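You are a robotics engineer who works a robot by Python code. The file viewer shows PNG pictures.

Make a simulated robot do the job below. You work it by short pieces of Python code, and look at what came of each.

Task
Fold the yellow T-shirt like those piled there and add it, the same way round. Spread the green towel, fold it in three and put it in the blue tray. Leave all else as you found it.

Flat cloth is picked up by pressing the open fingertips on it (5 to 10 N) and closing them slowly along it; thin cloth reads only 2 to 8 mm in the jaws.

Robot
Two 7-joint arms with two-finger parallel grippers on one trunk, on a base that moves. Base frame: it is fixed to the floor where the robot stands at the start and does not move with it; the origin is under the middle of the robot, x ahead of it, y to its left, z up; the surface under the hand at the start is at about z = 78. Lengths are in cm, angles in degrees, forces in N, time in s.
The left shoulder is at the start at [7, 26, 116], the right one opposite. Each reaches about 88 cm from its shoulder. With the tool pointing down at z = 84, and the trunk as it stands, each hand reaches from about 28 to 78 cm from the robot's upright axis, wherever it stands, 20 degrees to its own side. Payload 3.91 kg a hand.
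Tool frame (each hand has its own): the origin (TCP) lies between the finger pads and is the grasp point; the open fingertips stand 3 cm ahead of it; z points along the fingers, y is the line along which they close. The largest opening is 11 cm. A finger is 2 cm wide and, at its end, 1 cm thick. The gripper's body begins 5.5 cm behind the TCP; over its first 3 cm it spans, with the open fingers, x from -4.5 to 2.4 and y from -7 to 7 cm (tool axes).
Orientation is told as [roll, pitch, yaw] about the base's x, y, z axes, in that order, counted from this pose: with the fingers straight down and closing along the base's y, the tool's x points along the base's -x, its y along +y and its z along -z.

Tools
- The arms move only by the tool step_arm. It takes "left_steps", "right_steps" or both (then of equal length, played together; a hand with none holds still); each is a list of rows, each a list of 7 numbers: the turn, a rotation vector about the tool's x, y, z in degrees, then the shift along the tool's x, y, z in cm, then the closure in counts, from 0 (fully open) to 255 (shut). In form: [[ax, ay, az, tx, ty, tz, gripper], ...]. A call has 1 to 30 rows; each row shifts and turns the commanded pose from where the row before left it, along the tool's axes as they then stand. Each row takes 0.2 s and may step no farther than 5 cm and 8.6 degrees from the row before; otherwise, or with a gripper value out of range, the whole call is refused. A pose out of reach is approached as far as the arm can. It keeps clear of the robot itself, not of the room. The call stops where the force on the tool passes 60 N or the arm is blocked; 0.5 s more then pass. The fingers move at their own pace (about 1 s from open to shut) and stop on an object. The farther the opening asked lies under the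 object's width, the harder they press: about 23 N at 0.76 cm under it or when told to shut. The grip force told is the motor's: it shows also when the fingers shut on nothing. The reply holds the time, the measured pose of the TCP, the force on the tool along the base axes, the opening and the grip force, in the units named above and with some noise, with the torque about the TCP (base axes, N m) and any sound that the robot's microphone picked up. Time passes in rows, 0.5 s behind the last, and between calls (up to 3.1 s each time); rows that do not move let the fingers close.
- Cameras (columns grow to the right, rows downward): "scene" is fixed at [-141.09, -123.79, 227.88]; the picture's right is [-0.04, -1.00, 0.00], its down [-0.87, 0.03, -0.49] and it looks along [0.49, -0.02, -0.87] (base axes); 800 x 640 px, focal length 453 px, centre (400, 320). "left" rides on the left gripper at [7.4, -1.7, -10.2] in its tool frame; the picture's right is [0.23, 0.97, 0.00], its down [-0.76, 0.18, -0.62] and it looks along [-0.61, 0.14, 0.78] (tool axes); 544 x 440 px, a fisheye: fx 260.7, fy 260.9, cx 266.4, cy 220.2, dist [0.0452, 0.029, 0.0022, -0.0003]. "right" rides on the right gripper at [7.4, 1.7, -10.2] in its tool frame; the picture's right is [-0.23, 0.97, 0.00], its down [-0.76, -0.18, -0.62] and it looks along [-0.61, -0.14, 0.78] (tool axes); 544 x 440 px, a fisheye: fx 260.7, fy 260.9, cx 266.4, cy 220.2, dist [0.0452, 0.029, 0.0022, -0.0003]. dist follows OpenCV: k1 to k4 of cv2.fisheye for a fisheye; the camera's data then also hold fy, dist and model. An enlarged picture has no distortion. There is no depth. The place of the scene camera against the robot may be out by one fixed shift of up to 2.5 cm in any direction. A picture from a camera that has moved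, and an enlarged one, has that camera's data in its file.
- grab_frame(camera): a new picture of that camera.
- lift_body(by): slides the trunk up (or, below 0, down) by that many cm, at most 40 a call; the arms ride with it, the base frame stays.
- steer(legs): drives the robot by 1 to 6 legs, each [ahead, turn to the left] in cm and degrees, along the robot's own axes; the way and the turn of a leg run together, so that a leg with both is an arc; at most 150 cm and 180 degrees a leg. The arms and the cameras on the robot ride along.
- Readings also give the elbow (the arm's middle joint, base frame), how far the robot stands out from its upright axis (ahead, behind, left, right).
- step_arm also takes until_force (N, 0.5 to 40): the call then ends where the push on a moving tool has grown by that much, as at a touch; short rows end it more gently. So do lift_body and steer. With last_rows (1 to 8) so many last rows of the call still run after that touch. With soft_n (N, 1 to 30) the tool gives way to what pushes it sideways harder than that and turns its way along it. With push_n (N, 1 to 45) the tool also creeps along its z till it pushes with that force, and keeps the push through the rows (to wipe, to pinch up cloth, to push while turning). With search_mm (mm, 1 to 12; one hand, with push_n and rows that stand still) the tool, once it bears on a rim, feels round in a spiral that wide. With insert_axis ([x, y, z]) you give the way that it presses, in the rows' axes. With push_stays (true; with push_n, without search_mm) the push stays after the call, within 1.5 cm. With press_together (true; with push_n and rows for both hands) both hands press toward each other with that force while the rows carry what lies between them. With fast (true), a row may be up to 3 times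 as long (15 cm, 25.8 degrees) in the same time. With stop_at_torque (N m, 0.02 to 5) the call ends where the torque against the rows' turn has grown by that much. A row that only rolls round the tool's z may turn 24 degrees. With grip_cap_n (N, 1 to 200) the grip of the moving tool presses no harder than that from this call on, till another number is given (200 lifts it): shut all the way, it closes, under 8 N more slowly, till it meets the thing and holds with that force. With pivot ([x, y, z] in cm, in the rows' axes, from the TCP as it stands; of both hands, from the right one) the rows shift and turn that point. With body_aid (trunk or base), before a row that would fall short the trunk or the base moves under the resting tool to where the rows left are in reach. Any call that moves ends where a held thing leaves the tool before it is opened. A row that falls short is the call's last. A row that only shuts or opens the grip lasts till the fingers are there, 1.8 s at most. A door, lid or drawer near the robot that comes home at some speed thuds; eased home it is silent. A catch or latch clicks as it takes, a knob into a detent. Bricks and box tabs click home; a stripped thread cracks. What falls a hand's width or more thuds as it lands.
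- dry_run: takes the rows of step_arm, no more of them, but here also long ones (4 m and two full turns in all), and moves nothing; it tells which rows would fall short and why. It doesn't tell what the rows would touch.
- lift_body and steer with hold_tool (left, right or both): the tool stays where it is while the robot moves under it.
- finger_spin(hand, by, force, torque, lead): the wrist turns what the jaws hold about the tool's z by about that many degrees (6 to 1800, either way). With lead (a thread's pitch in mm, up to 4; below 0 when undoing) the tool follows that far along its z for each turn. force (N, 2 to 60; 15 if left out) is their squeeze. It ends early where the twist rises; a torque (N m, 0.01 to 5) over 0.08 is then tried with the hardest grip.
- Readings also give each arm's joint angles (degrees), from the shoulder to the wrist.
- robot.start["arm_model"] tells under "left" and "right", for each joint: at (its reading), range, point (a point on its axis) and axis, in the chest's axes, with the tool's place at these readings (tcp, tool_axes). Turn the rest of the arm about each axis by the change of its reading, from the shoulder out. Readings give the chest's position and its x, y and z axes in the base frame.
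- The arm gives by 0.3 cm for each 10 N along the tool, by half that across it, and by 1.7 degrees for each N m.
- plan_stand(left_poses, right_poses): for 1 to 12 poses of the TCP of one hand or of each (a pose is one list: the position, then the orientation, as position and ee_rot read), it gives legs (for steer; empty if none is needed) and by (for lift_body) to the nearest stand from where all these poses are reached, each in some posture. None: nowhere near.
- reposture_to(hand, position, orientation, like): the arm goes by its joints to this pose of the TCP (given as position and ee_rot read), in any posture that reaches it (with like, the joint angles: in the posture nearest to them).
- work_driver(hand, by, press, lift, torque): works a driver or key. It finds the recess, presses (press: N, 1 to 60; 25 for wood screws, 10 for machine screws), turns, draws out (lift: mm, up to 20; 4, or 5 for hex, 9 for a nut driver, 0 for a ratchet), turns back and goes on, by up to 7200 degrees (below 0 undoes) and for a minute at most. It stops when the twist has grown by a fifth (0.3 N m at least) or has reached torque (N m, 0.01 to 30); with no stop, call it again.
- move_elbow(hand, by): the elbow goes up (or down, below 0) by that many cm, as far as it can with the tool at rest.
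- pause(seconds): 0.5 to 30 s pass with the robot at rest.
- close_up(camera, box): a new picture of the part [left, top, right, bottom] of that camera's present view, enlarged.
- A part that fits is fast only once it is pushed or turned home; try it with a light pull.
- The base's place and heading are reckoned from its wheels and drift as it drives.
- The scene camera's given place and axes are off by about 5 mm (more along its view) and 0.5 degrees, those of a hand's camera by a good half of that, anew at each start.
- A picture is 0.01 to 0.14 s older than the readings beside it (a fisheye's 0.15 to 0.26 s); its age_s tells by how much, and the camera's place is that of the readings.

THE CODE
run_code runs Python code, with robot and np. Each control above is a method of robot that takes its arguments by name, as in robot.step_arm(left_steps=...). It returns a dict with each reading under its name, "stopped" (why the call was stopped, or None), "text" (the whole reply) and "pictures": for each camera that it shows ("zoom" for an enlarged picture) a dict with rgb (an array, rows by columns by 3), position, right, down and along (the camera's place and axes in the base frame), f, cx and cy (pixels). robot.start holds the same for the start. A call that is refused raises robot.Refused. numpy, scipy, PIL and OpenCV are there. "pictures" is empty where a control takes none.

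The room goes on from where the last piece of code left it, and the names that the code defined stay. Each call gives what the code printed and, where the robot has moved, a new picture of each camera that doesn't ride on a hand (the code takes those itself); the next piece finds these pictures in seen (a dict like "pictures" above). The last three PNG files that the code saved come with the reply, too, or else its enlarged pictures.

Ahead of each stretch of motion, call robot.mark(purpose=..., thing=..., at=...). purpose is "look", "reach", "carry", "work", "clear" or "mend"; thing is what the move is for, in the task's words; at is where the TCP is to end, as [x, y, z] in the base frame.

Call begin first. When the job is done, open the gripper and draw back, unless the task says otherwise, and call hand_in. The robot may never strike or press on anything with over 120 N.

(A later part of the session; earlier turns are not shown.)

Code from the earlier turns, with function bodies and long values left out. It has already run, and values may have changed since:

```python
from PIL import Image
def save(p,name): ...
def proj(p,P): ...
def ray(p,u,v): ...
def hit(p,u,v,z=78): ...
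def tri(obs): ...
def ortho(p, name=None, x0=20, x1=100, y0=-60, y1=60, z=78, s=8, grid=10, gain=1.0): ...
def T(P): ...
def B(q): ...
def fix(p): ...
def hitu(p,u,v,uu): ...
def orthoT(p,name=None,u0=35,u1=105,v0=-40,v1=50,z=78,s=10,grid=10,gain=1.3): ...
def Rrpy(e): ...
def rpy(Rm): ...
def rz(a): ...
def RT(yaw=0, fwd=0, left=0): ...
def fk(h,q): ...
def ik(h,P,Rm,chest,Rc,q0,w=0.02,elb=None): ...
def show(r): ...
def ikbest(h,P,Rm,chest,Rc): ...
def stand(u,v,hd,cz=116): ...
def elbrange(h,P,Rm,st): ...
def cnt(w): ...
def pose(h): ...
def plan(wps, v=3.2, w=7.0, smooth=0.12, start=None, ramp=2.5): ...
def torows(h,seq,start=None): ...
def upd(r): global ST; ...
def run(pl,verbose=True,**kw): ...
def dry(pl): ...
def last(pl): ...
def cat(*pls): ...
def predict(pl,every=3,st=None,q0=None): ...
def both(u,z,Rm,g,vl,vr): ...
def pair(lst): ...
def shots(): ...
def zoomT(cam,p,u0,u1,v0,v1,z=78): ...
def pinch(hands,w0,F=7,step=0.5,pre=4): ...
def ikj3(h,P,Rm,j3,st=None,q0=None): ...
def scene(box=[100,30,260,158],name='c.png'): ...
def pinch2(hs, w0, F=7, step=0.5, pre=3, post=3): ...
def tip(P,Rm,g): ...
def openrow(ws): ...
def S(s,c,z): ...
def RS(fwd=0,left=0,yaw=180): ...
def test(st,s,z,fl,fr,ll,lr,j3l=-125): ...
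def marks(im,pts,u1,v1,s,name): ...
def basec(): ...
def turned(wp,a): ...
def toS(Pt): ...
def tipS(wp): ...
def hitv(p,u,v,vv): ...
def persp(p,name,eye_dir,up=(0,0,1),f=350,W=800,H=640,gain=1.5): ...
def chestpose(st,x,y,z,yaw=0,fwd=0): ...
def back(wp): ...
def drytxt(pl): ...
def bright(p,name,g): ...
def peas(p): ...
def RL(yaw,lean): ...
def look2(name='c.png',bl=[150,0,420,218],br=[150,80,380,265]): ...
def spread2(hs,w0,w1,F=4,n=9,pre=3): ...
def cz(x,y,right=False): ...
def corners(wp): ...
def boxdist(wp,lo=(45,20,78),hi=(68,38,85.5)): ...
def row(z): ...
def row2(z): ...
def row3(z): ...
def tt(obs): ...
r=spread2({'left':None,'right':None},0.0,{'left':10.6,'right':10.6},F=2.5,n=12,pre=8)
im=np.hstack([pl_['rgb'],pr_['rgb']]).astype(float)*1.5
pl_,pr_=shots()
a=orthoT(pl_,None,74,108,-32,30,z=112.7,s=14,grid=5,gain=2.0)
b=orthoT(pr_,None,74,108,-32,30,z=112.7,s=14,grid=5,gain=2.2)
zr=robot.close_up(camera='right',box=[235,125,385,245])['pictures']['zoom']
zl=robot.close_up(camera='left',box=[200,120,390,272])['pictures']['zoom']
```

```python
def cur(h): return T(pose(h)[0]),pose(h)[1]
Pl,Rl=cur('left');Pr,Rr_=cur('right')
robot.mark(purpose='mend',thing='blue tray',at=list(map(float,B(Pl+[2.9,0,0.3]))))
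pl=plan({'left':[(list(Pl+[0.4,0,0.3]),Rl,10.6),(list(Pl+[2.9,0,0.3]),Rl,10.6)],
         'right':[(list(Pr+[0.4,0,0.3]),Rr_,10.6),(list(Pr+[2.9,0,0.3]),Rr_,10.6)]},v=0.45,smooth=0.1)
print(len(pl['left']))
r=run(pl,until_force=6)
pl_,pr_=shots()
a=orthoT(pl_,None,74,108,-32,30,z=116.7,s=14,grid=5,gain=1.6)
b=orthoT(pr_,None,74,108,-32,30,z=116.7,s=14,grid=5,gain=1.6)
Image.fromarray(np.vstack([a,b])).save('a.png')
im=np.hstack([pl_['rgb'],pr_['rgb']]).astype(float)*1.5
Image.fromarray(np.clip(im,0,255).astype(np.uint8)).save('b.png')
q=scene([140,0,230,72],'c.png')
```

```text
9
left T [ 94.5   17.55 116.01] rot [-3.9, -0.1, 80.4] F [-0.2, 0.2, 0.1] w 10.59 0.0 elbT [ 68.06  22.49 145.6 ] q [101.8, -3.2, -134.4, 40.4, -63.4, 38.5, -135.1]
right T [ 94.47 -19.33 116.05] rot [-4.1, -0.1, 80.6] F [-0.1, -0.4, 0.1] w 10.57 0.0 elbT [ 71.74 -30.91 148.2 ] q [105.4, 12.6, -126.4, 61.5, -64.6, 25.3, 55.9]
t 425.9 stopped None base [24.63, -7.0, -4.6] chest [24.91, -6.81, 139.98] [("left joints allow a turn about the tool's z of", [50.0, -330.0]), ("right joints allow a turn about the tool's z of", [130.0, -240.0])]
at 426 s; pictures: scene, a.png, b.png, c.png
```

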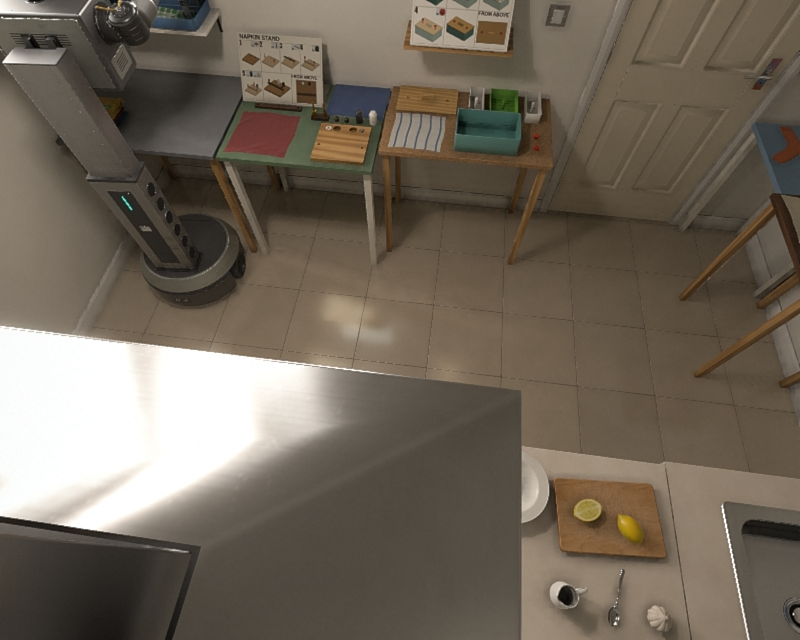

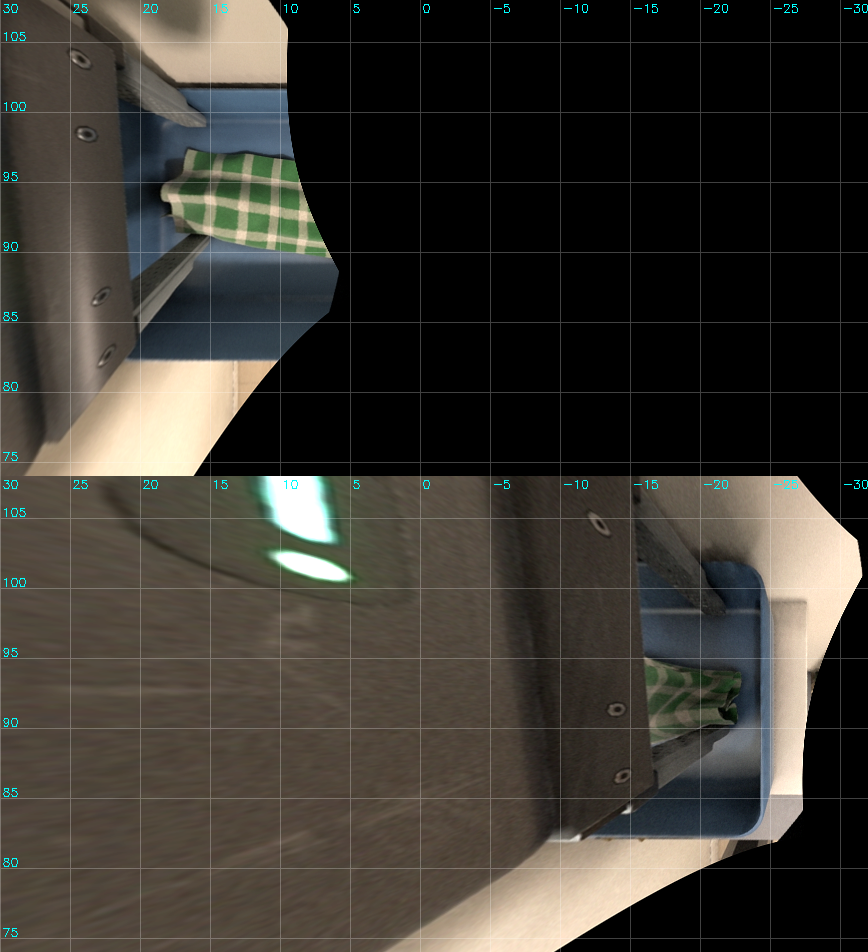

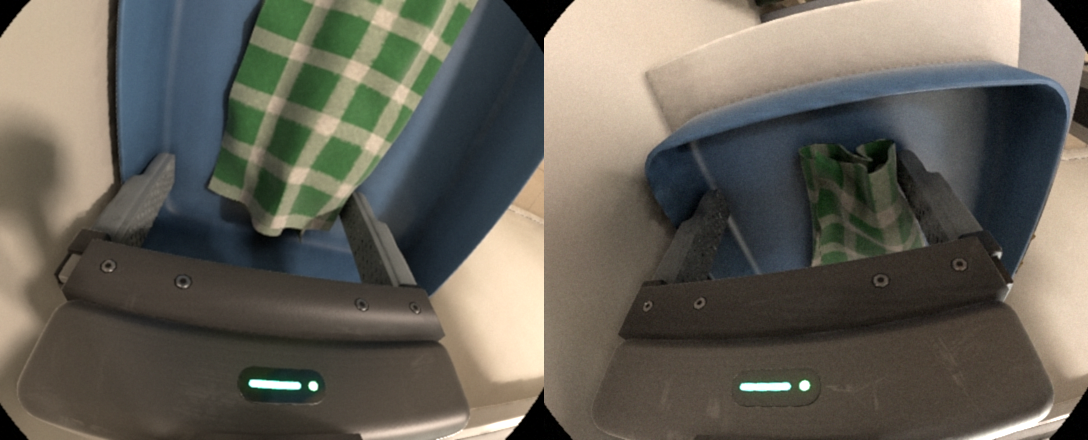

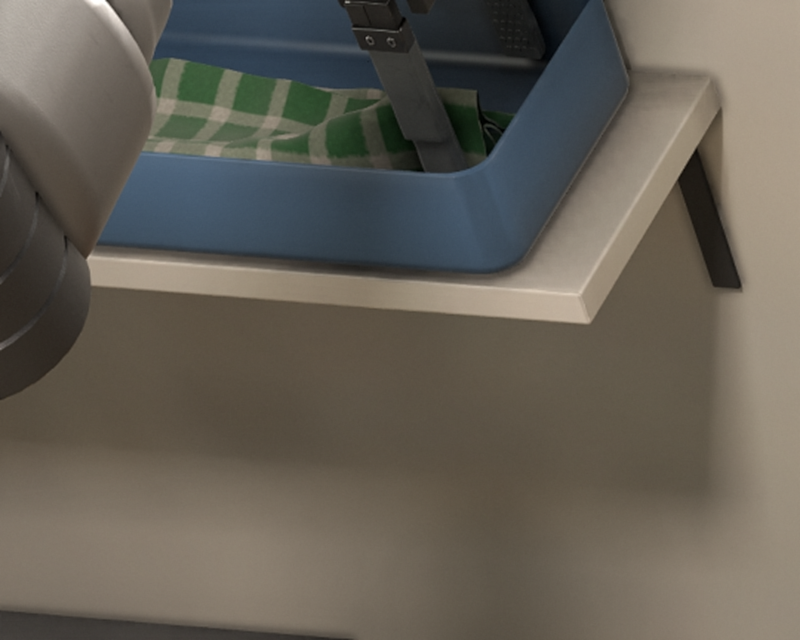

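```python
Pl,Rl=cur('left');Pr,Rr_=cur('right')
R3=RT(90,3)
robot.mark(purpose='clear',thing='green towel',at=list(map(float,B([92.3,17.6,121.0]))))
pl=plan({'left':[(list(Pl+[-0.9,0,1.2]),Rl,10.6),([92.3,17.6,121.0],R3,10.6)],
         'right':[(list(Pr+[-0.9,0,1.2]),Rr_,10.6),([92.0,-19.0,121.0],R3,10.6)]},v=1.0,smooth=0.2)
r=run(pl)
pl_,pr_=shots()
a=orthoT(pl_,None,78,106,-30,28,z=112.9,s=16,grid=5,gain=1.6)
b=orthoT(pr_,None,78,106,-30,28,z=112.9,s=16,grid=5,gain=2.0)
Image.fromarray(np.vstack([a,b])).save('a.png')
zl,zr=look2('b.png',[180,20,430,222],[170,90,370,252])
q=scene([140,0,230,72],'c.png')
```

```text
left T [ 92.23  17.65 121.01] rot [-3.5, -0.1, 81.0] F [0.3, -0.3, -0.2] w 10.6 0.1 elbT [ 66.98  25.36 150.3 ] q [108.7, 1.6, -128.4, 52.1, -67.8, 34.9, -132.1]
right T [ 92.01 -18.97 121.02] rot [-3.3, 0.0, 80.6] F [0.2, -0.5, -0.1] w 10.57 0.0 elbT [ 70.57 -32.42 151.8 ] q [111.1, 15.0, -123.0, 69.1, -69.6, 25.7, 58.5]
t 427.9 stopped None base [24.63, -7.0, -4.6] chest [24.9, -6.8, 139.98] [("left joints allow a turn about the tool's z of", [50.0, -310.0]), ("right joints allow a turn about the tool's z of", [120.0, -240.0])]
at 428 s; pictures: scene, a.png, b.png, c.png
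```

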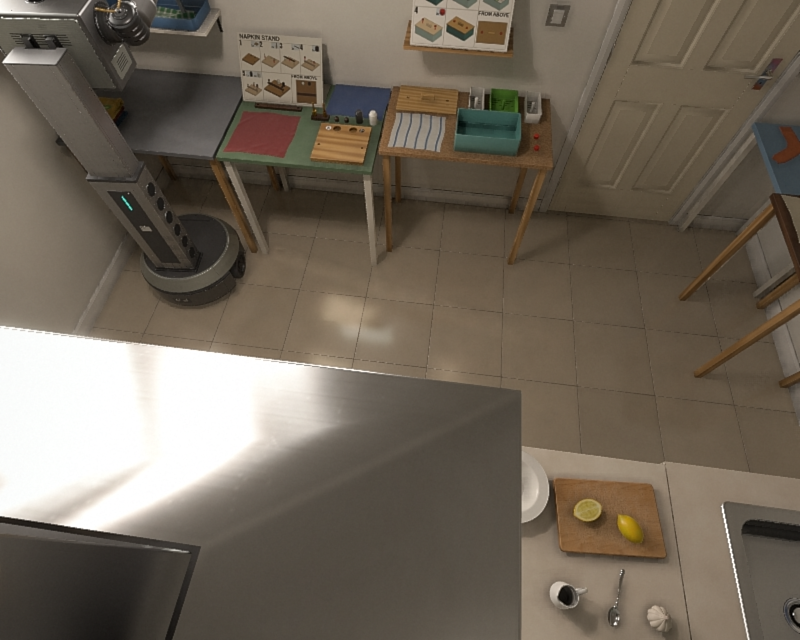

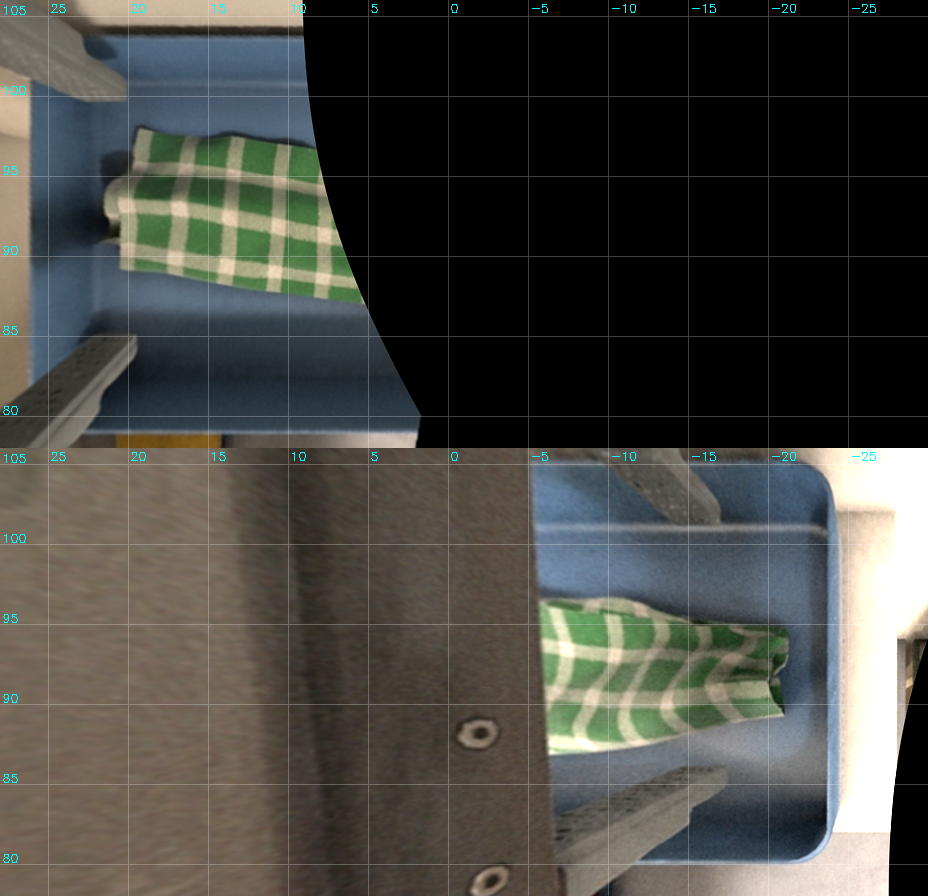

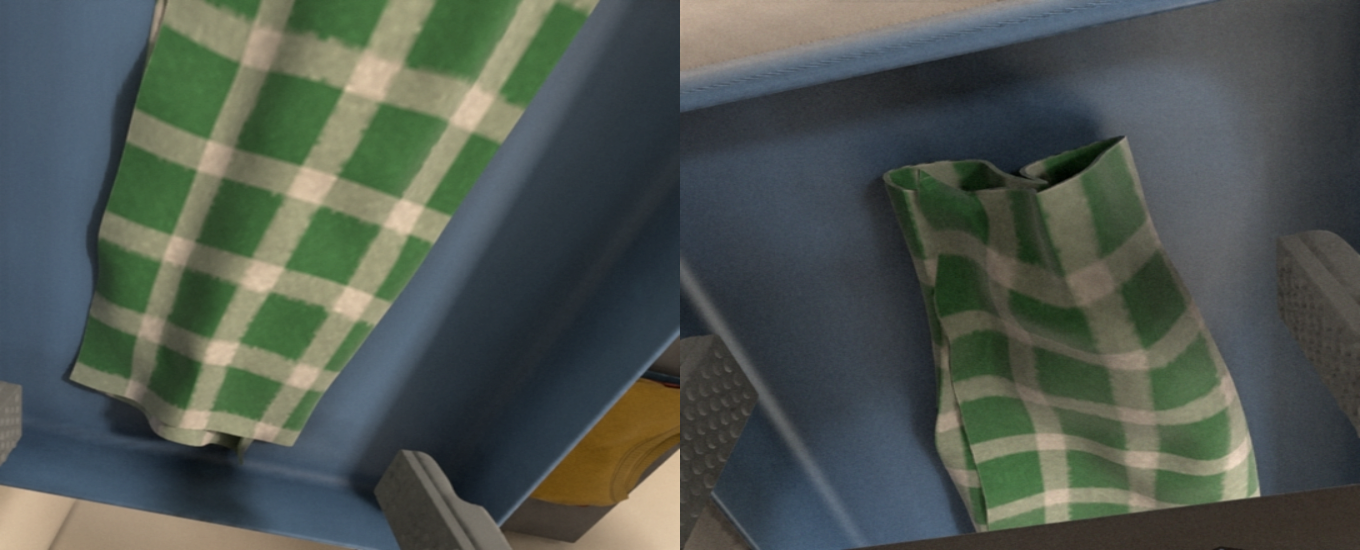

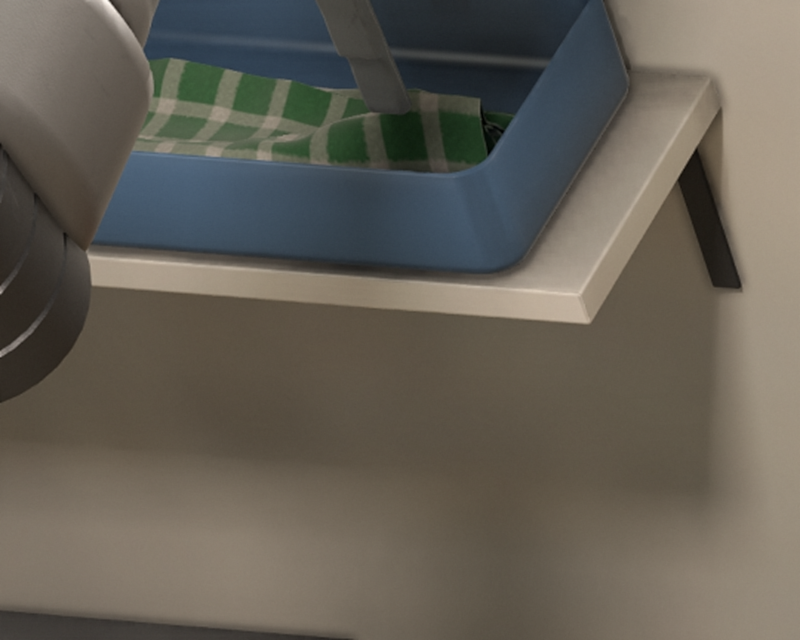

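```python
Rz=RT(90,0)
pl=plan({'left':[tip([93.2,17.4,116.8],Rz,1.2),tip([93.2,17.4,113.7],Rz,1.2)],
         'right':[tip([91.6,-18.7,116.8],Rz,1.2),tip([91.6,-18.7,113.7],Rz,1.2)]},v=0.7,smooth=0.1)
dry(pl);predict(pl,4)
```

```text
11 rows: every row is in reach
l 0 [ 92.3  17.6 120.9] [ 108.    1. -129.   51.  -68.   36. -133.] err 0.0 elb [ 67.  25. 150.] wr [ 91.  18. 140.]
l 4 [ 93.1  17.4 119.9] [ 106.   -5. -138.   41.  -67.   47. -136.] err 0.0 elb [ 68.  22. 148.] wr [ 93.  17. 139.]
l 8 [ 93.2  17.4 117.5] [ 103.   -5. -138.   39.  -65.   46. -136.] err 0.0 elb [ 68.  22. 146.] wr [ 93.  17. 136.]
l 10 [ 93.2  17.4 116.7] [ 103.   -5. -138.   39.  -65.   45. -136.] err 0.0 elb [ 68.  22. 146.] wr [ 93.  17. 136.]
r 0 [ 92.  -18.9 120.9] [ 111.   15. -123.   69.  -70.   26.   58.] err 0.0 elb [ 71. -32. 152.] wr [ 91. -19. 140.]
r 4 [ 91.6 -18.7 119.9] [ 110.   13. -124.   66.  -70.   29.   57.] err 0.0 elb [ 71. -31. 151.] wr [ 92. -19. 139.]
r 8 [ 91.6 -18.7 117.5] [ 107.   14. -124.   66.  -69.   27.   57.] err 0.0 elb [ 71. -31. 149.] wr [ 92. -19. 136.]
r 10 [ 91.6 -18.7 116.7] [ 106.   14. -124.   66.  -68.   27.   57.] err 0.0 elb [ 71. -31. 149.] wr [ 92. -19. 136.]
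at 428 s; pictures: scene
```

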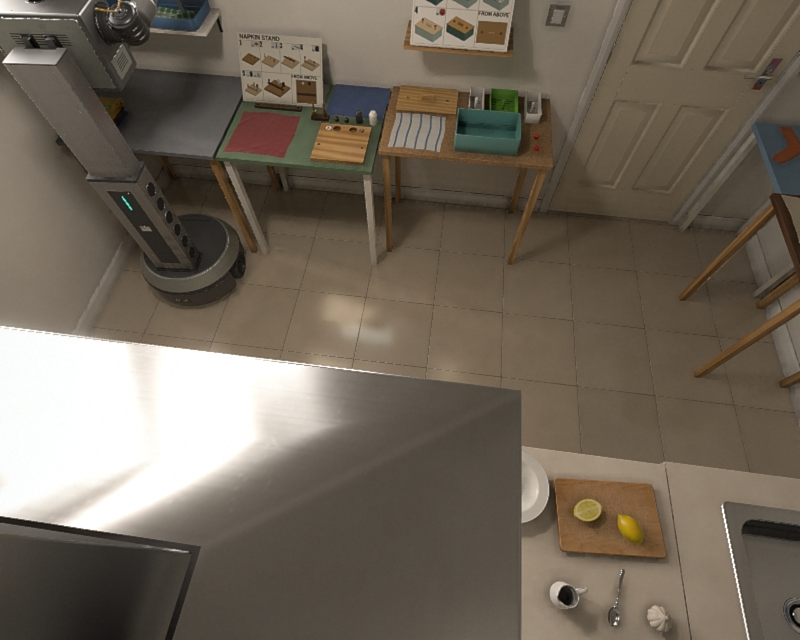

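```python
p1=plan({'left':[tip([93.2,17.4,116.8],Rz,1.2)],'right':[tip([91.6,-18.7,116.8],Rz,1.2)]},v=0.7,ramp=1)
p2=plan({'left':[tip([93.2,17.4,113.7],Rz,1.2)],'right':[tip([91.6,-18.7,113.7],Rz,1.2)]},v=0.55,start=last(p1),ramp=2)
pl=cat(p1,p2);print(len(pl['left']))
robot.mark(purpose='work',thing='green towel',at=list(map(float,B([91.6,-18.7,116.7]))))
r=run(pl)
zl,zr=look2('b.png',[170,40,420,242],[160,90,380,268])
q=scene([140,0,230,72],'c.png')
```

```text
12
left T [ 93.25  17.33 116.62] rot [0.1, 0.4, 80.5] F [0.7, -0.1, 0.0] w 1.24 0.1 elbT [ 67.99  21.67 145.8 ] q [102.4, -4.7, -137.6, 39.0, -65.2, 45.1, -136.1]
right T [ 91.61 -18.81 116.68] rot [0.2, -0.1, 80.9] F [0.0, -0.2, 0.9] w 1.2 0.0 elbT [ 71.54 -31.55 148.8 ] q [106.3, 13.7, -123.8, 65.9, -68.7, 26.6, 56.9]
t 430.5 stopped None base [24.63, -7.0, -4.6] chest [24.93, -6.81, 139.98] [("left joints allow a turn about the tool's z of", [50.0, -330.0]), ("right joints allow a turn about the tool's z of", [120.0, -240.0])]
at 431 s; pictures: scene, b.png, c.png
```

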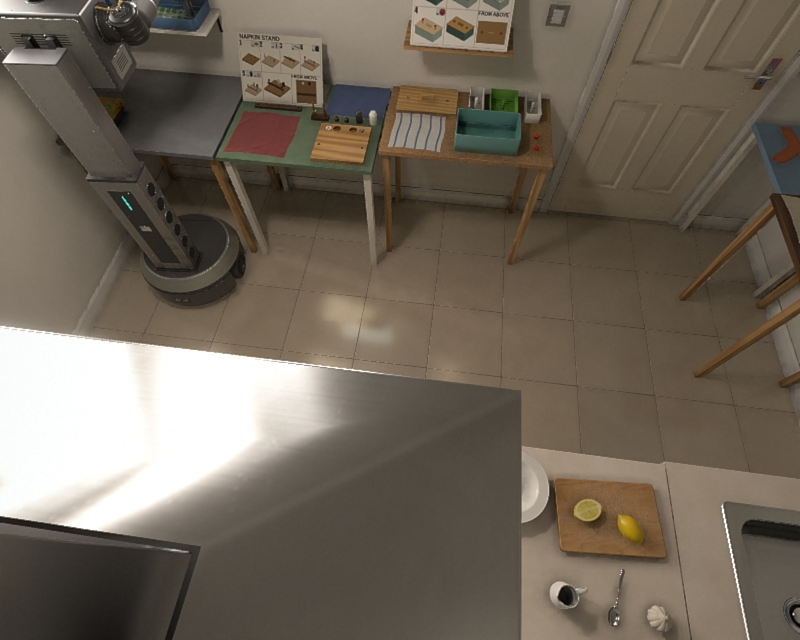

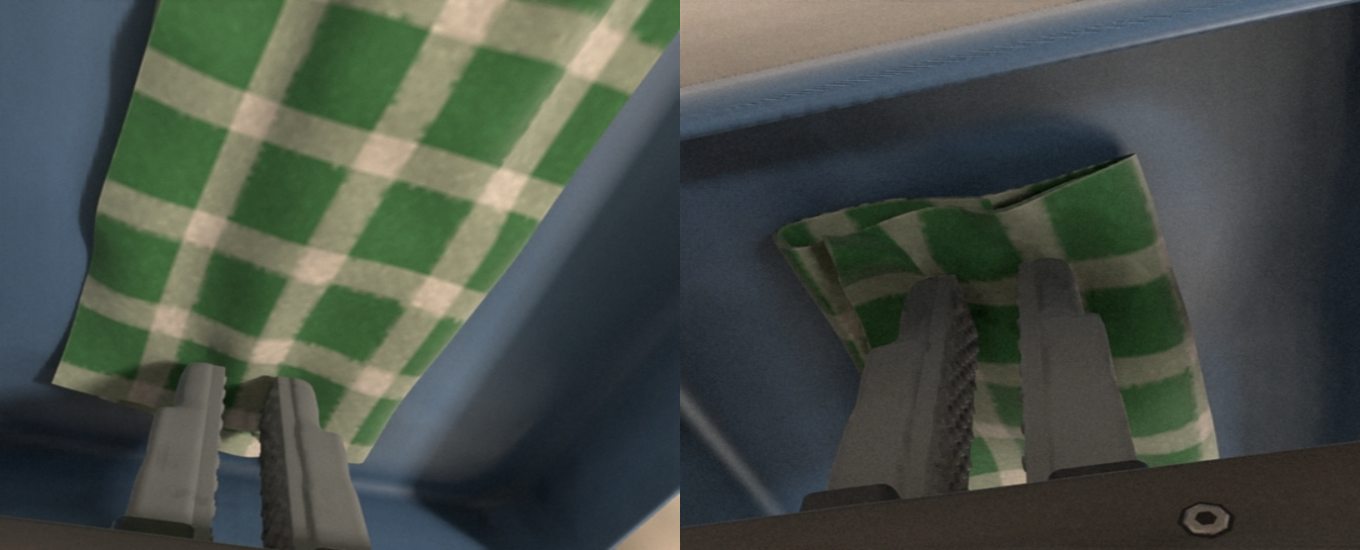

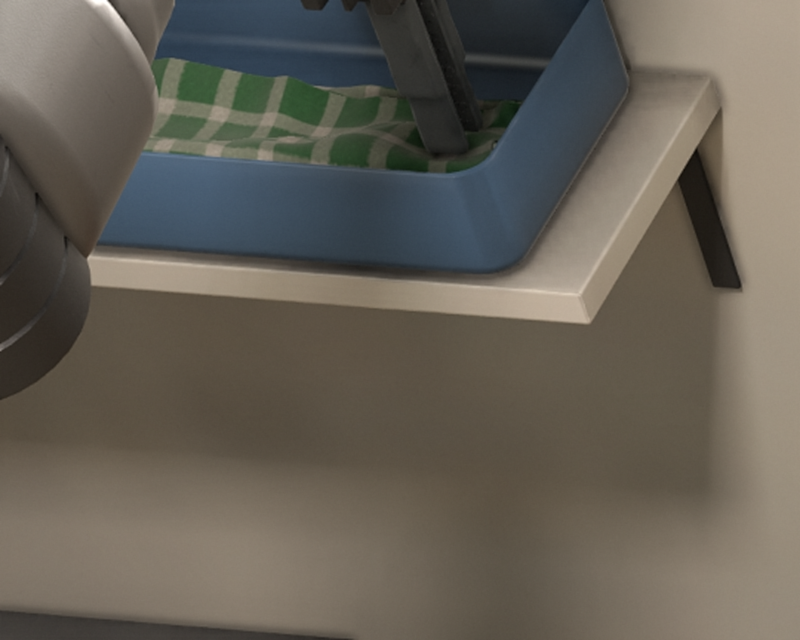

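```python
robot.mark(purpose='work',thing='green towel',at=list(map(float,B([91.6,-18.7,116.0]))))
r=spread2({'left':None,'right':None},1.2,{'left':4.0,'right':5.6},F=3,n=7,pre=4)
zl,zr=look2('b.png',[170,40,420,242],[150,80,390,274])
pl_,pr_=shots()
a=orthoT(pl_,None,78,106,-30,28,z=112.9,s=16,grid=5,gain=1.6)
b=orthoT(pr_,None,78,106,-30,28,z=112.9,s=16,grid=5,gain=2.0)
Image.fromarray(np.vstack([a,b])).save('a.png')
q=scene([140,0,230,72],'c.png')
```

```text
left T [ 93.19  17.35 115.75] rot [0.2, 0.3, 80.5] F [-0.1, 0.3, 3.5] w 4.03 0.1 elbT [ 68.11  21.59 145.3 ] q [101.6, -4.8, -138.2, 39.0, -64.1, 45.0, -135.5]
right T [ 91.49 -18.76 115.83] rot [0.4, 0.0, 80.9] F [0.6, -0.4, 2.7] w 5.55 0.1 elbT [ 71.62 -31.44 148.2 ] q [105.3, 13.6, -123.7, 65.5, -68.5, 26.1, 56.8]
t 448.9 stopped None base [24.63, -7.0, -4.6] chest [24.84, -6.8, 139.98] [('left_mean force', [0.53, 0.28, 2.26]), ('right_mean force', [0.14, -0.16, 2.64]), ("left joints allow a turn about the tool's z of", [50.0, -330.0]), ("right joints allow a turn about the tool's z of", [120.0, -240.0])]
at 449 s; pictures: scene, b.png, a.png, c.png
```

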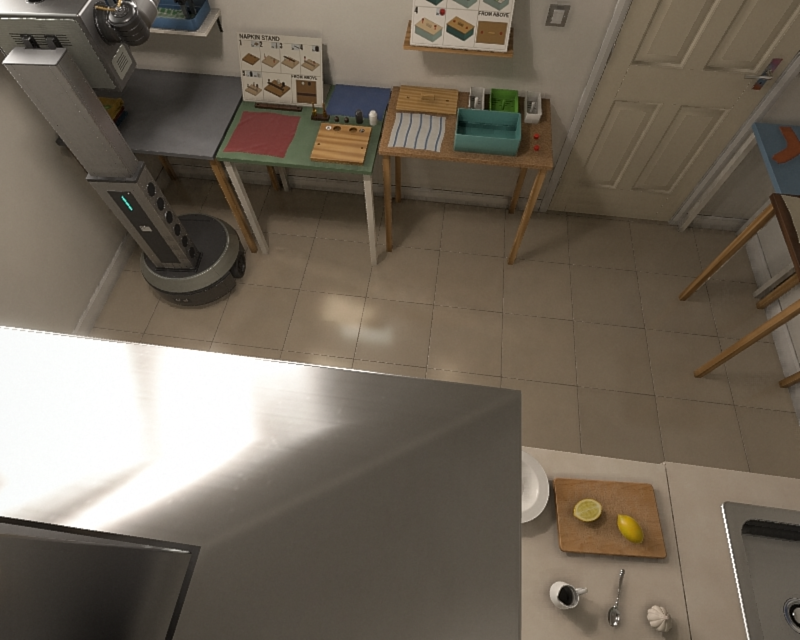

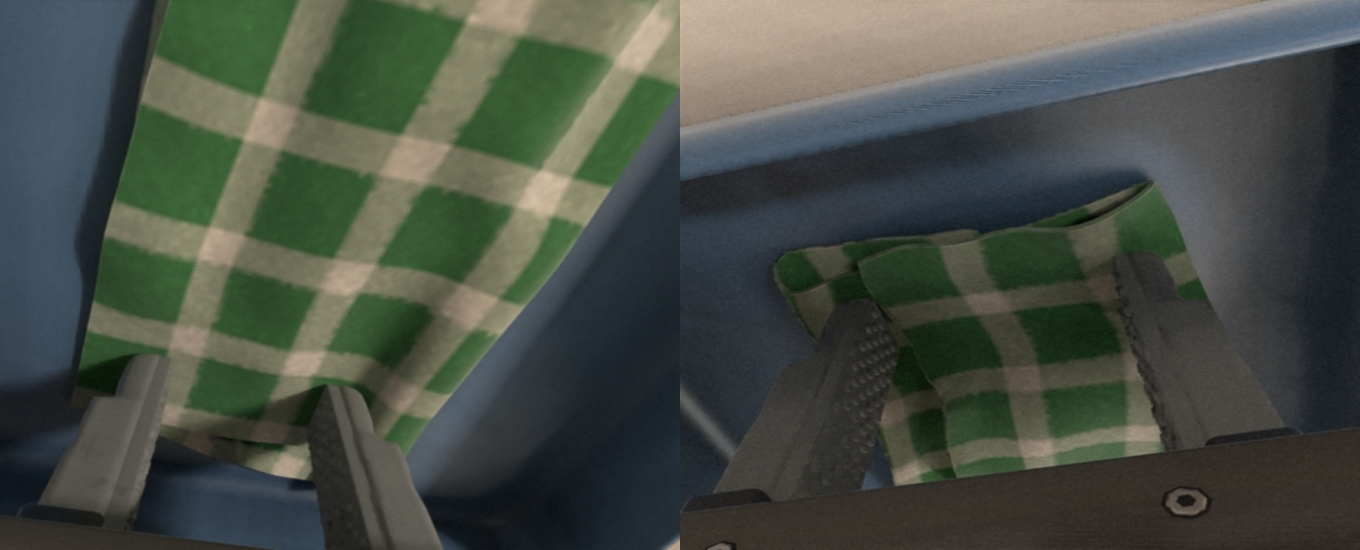

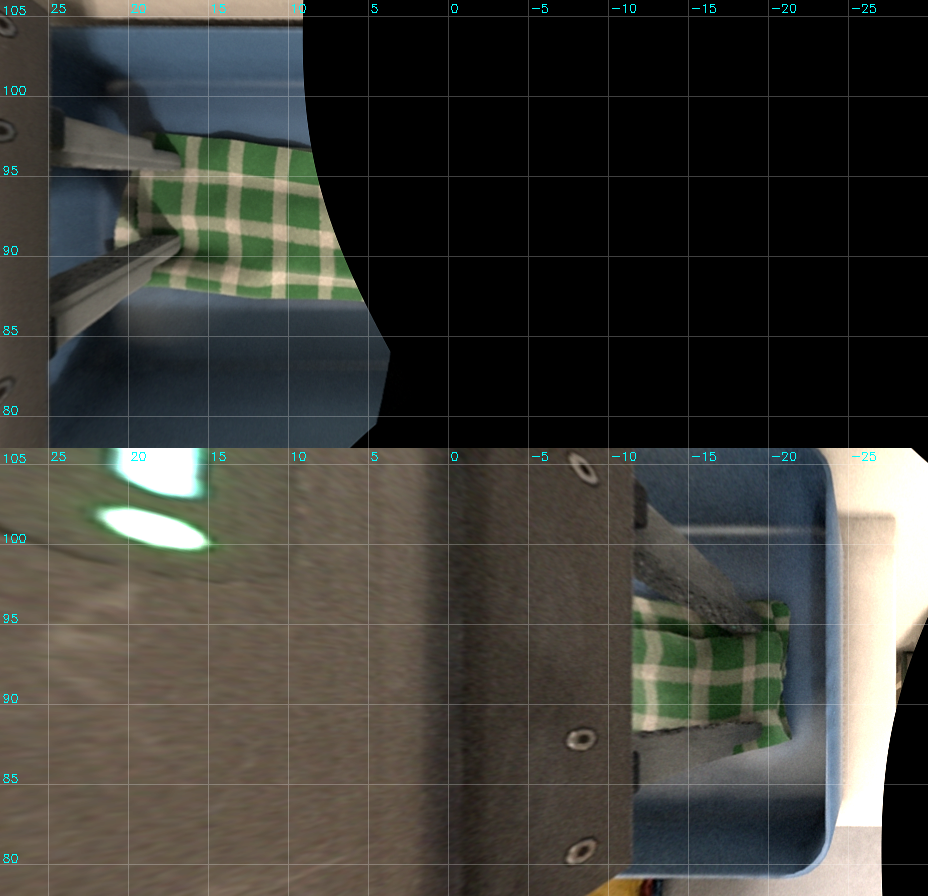

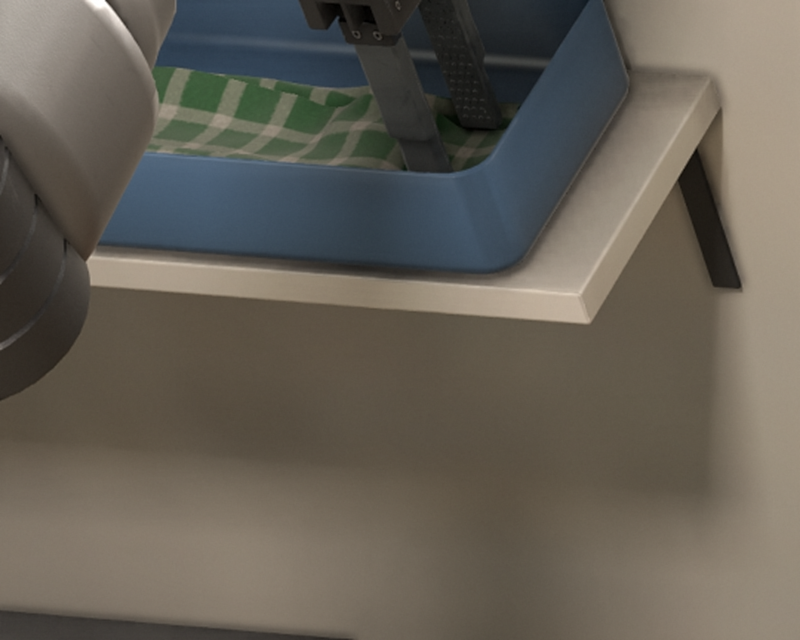

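```python
Pl,Rl=cur('left');Pr,Rr_=cur('right')
robot.mark(purpose='clear',thing='green towel',at=list(map(float,B([92.2,17.4,122.0]))))
pl=plan({'left':[(list(Pl+[0,0,2.0]),Rl,4.0),([92.2,17.4,122.0],Rz,8.5)],
         'right':[(list(Pr+[0,0,2.0]),Rr_,5.6),([91.5,-18.7,122.0],Rz,10.6)]},v=1.0,smooth=0.1)
r=run(pl)
pl_,pr_=shots()
a=orthoT(pl_,None,78,106,-30,28,z=112.9,s=16,grid=5,gain=1.6)
b=orthoT(pr_,None,78,106,-30,28,z=112.9,s=16,grid=5,gain=2.0)
Image.fromarray(np.vstack([a,b])).save('a.png')
zl,zr=look2('b.png',[170,0,430,210],[160,90,380,268])
q=scene([140,0,230,72],'c.png')
```

```text
left T [ 92.23  17.39 121.87] rot [0.2, 0.1, 80.8] F [0.3, -0.2, 0.1] w 8.46 0.1 elbT [ 67.14  22.55 150.1 ] q [108.9, -3.2, -136.3, 44.7, -68.0, 46.5, -135.3]
right T [ 91.59 -18.71 121.87] rot [0.1, 0.1, 80.9] F [-0.1, -0.2, -0.3] w 10.64 0.0 elbT [ 70.65 -31.09 151.8 ] q [111.0, 13.0, -122.9, 64.8, -73.4, 30.2, 54.6]
t 451.0 stopped None base [24.63, -7.0, -4.6] chest [24.92, -6.81, 139.98] [("left joints allow a turn about the tool's z of", [50.0, -320.0]), ("right joints allow a turn about the tool's z of", [120.0, -240.0])]
at 451 s; pictures: scene, a.png, b.png, c.png
```

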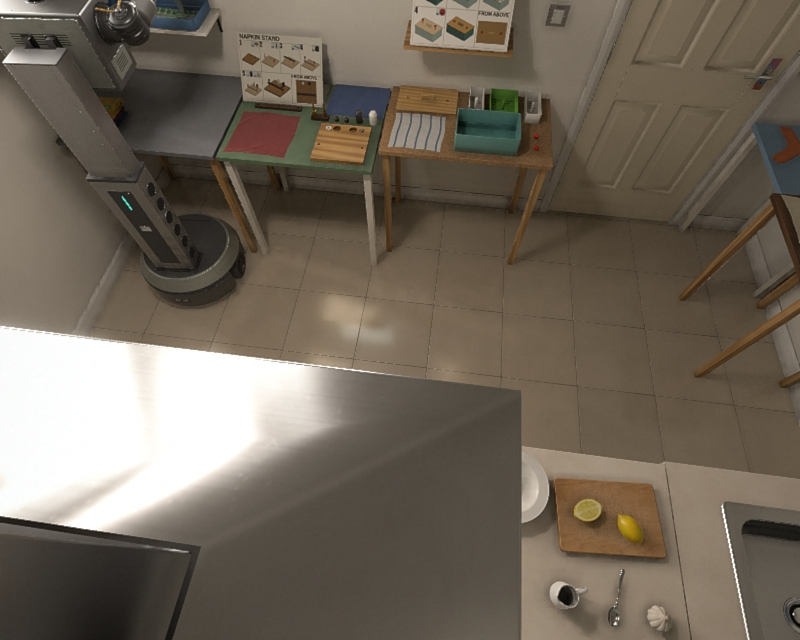

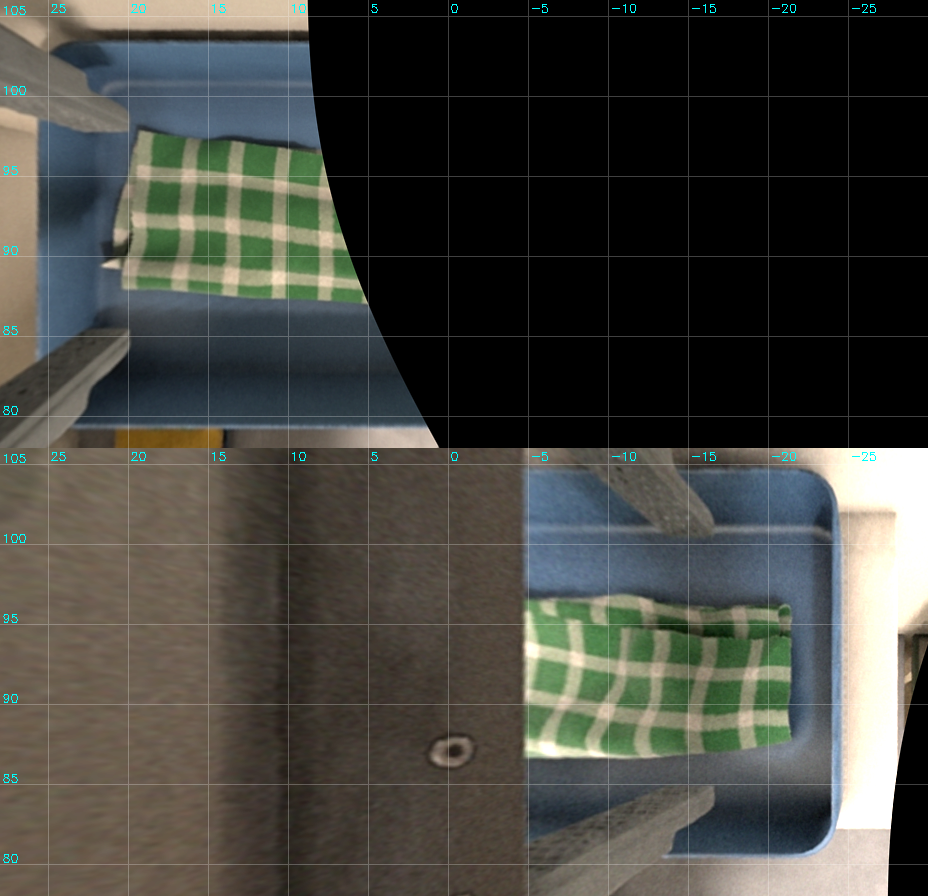

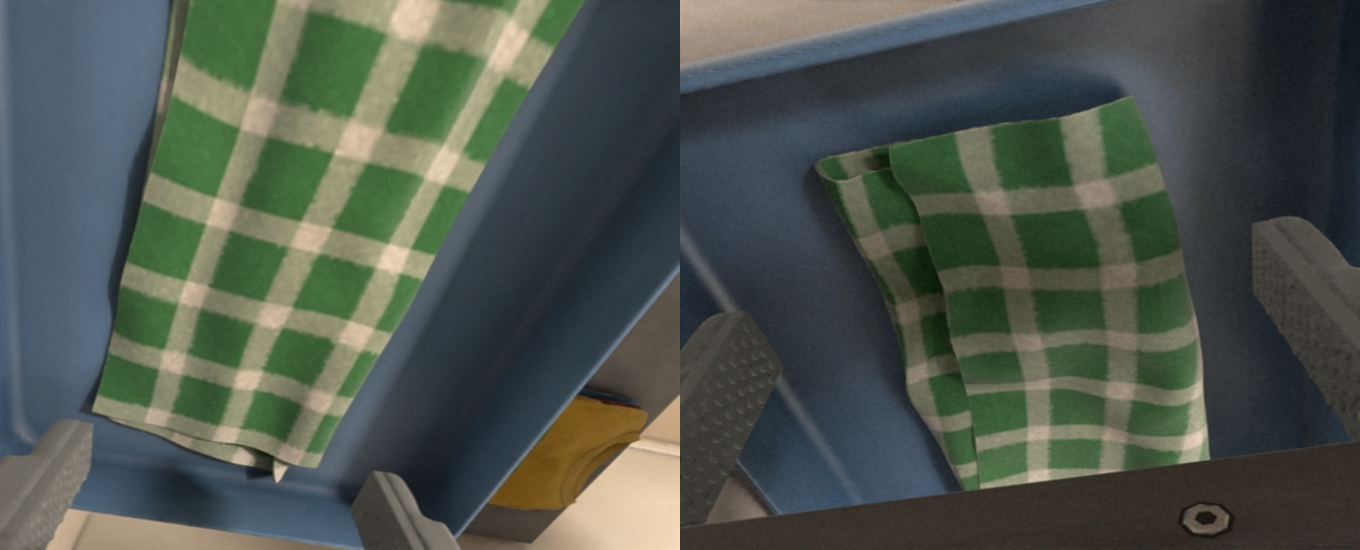

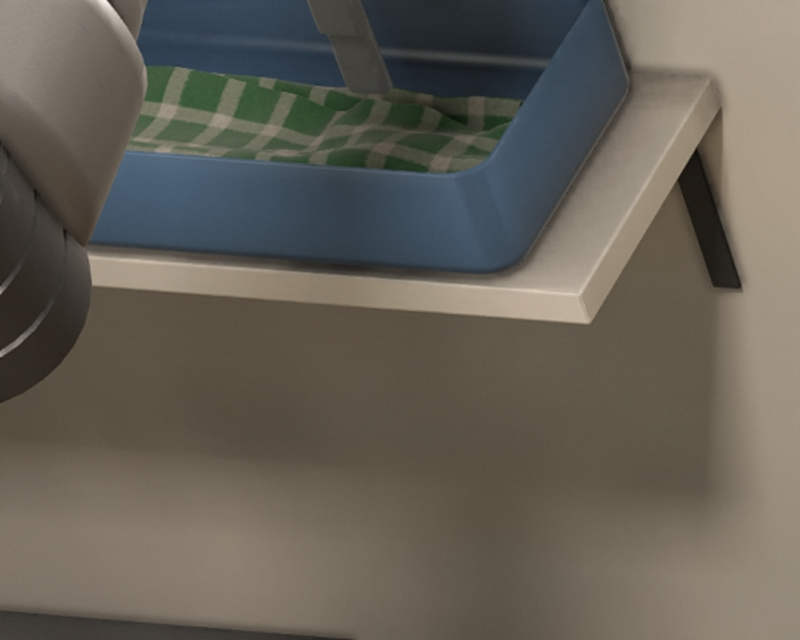

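```python
zr1=robot.close_up(camera='right',box=[195,110,335,222])['pictures']['zoom'];bright(zr1,'a.png',2.6)
zr2=robot.close_up(camera='right',box=[195,165,345,275])['pictures']['zoom'];bright(zr2,'b.png',2.2)
zs=fix(robot.close_up(camera='scene',box=[150,0,210,30])['pictures']['zoom']);bright(zs,'c.png',2.0)
```

```text
at 451 s; pictures: a.png, b.png, c.png
```

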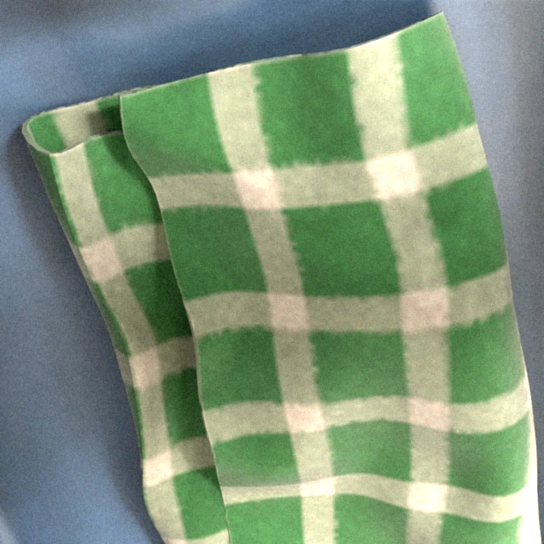

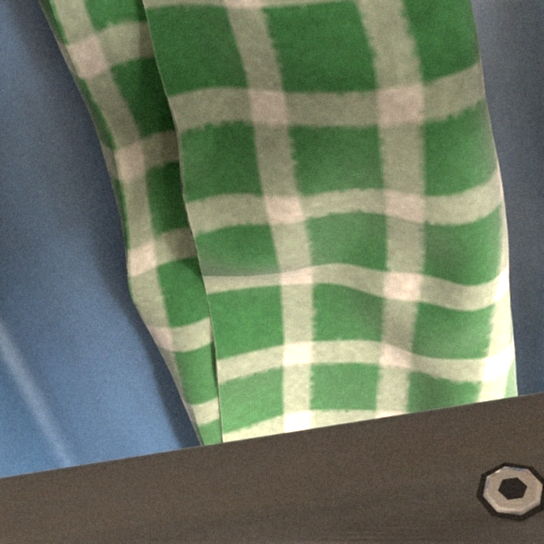

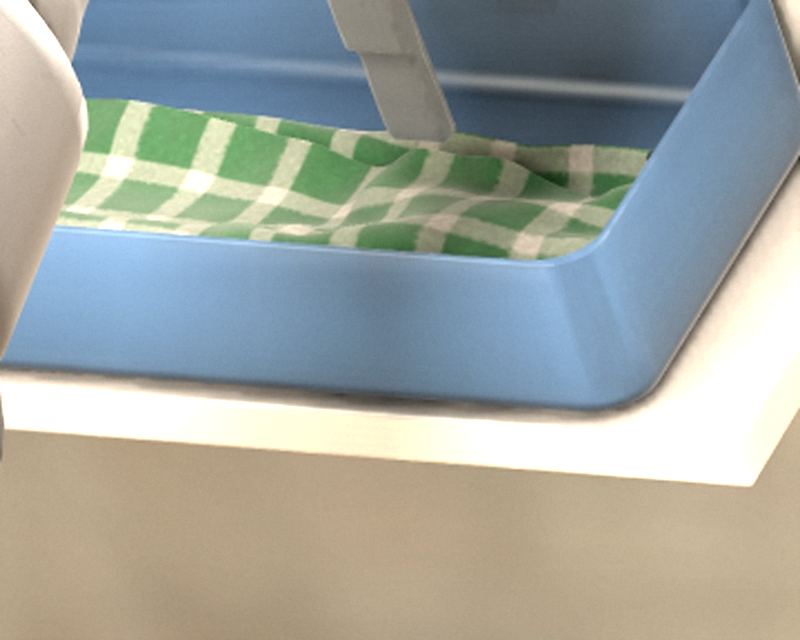

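```python
R4=RT(90,4)
pl=plan({'left':[([91.0,17.4,127.0],Rz,10.6),([86.0,17.4,135.0],R4,10.6)],
         'right':[([90.5,-18.7,127.0],Rz,10.6),([86.0,-18.7,135.0],R4,10.6)]},v=2.4,smooth=0.25)
dry(pl);predict(pl,4)
robot.mark(purpose='clear',thing='green towel',at=list(map(float,B([86.0,17.4,135.0]))))
r=run(pl)
pl_,pr_=shots()
a=orthoT(pl_,None,78,106,-30,28,z=112.9,s=16,grid=5,gain=1.6)
b=orthoT(pr_,None,78,106,-30,28,z=112.9,s=16,grid=5,gain=2.0)
Image.fromarray(np.vstack([a,b])).save('a.png')
im=np.hstack([pl_['rgb'],pr_['rgb']]).astype(float)*1.4
Image.fromarray(np.clip(im,0,255).astype(np.uint8)).save('b.png')
q=scene([100,0,230,104],'c.png')
```

```text
8 rows: every row is in reach
l 0 [ 92.   17.4 122.8] [ 110.   -3. -136.   46.  -69.   47. -135.] err 0.0 elb [ 67.  23. 151.] wr [ 92.  17. 142.]
l 4 [ 88.7  17.4 130.7] [ 120.    3. -128.   60.  -73.   42. -131.] err 0.0 elb [ 64.  26. 158.] wr [ 88.  17. 150.]
l 7 [ 86.   17.4 135. ] [ 126.    8. -123.   69.  -75.   39. -127.] err 0.0 elb [ 62.  29. 161.] wr [ 85.  17. 154.]
r 0 [ 91.4 -18.7 122.8] [ 112.   13. -123.   65.  -74.   31.   55.] err 0.0 elb [ 71. -31. 152.] wr [ 91. -19. 142.]
r 4 [ 88.4 -18.7 130.7] [ 121.   16. -119.   74.  -79.   32.   58.] err 0.0 elb [ 68. -33. 158.] wr [ 88. -19. 150.]
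r 7 [ 86.  -18.7 135. ] [ 126.   19. -116.   81.  -82.   32.   62.] err 0.0 elb [ 66. -35. 161.] wr [ 85. -19. 154.]
left T [ 85.99  17.38 135.  ] rot [-4.1, 0.0, 80.8] F [0.5, 0.1, 0.6] w 10.66 0.0 elbT [ 61.67  28.74 161.3 ] q [126.6, 7.5, -124.0, 70.5, -73.7, 40.0, -125.4]
right T [ 85.97 -18.67 134.98] rot [-4.1, 0.1, 80.4] F [0.1, -0.4, 0.0] w 10.64 0.0 elbT [ 64.59 -34.31 162.7 ] q [130.4, 17.0, -124.7, 83.7, -72.2, 36.5, 66.6]
t 453.2 stopped None base [24.63, -7.0, -4.6] chest [24.95, -6.81, 140.1] [("left joints allow a turn about the tool's z of", [60.0, -300.0]), ("right joints allow a turn about the tool's z of", [110.0, -250.0])]
at 453 s; pictures: scene, a.png, b.png, c.png
```

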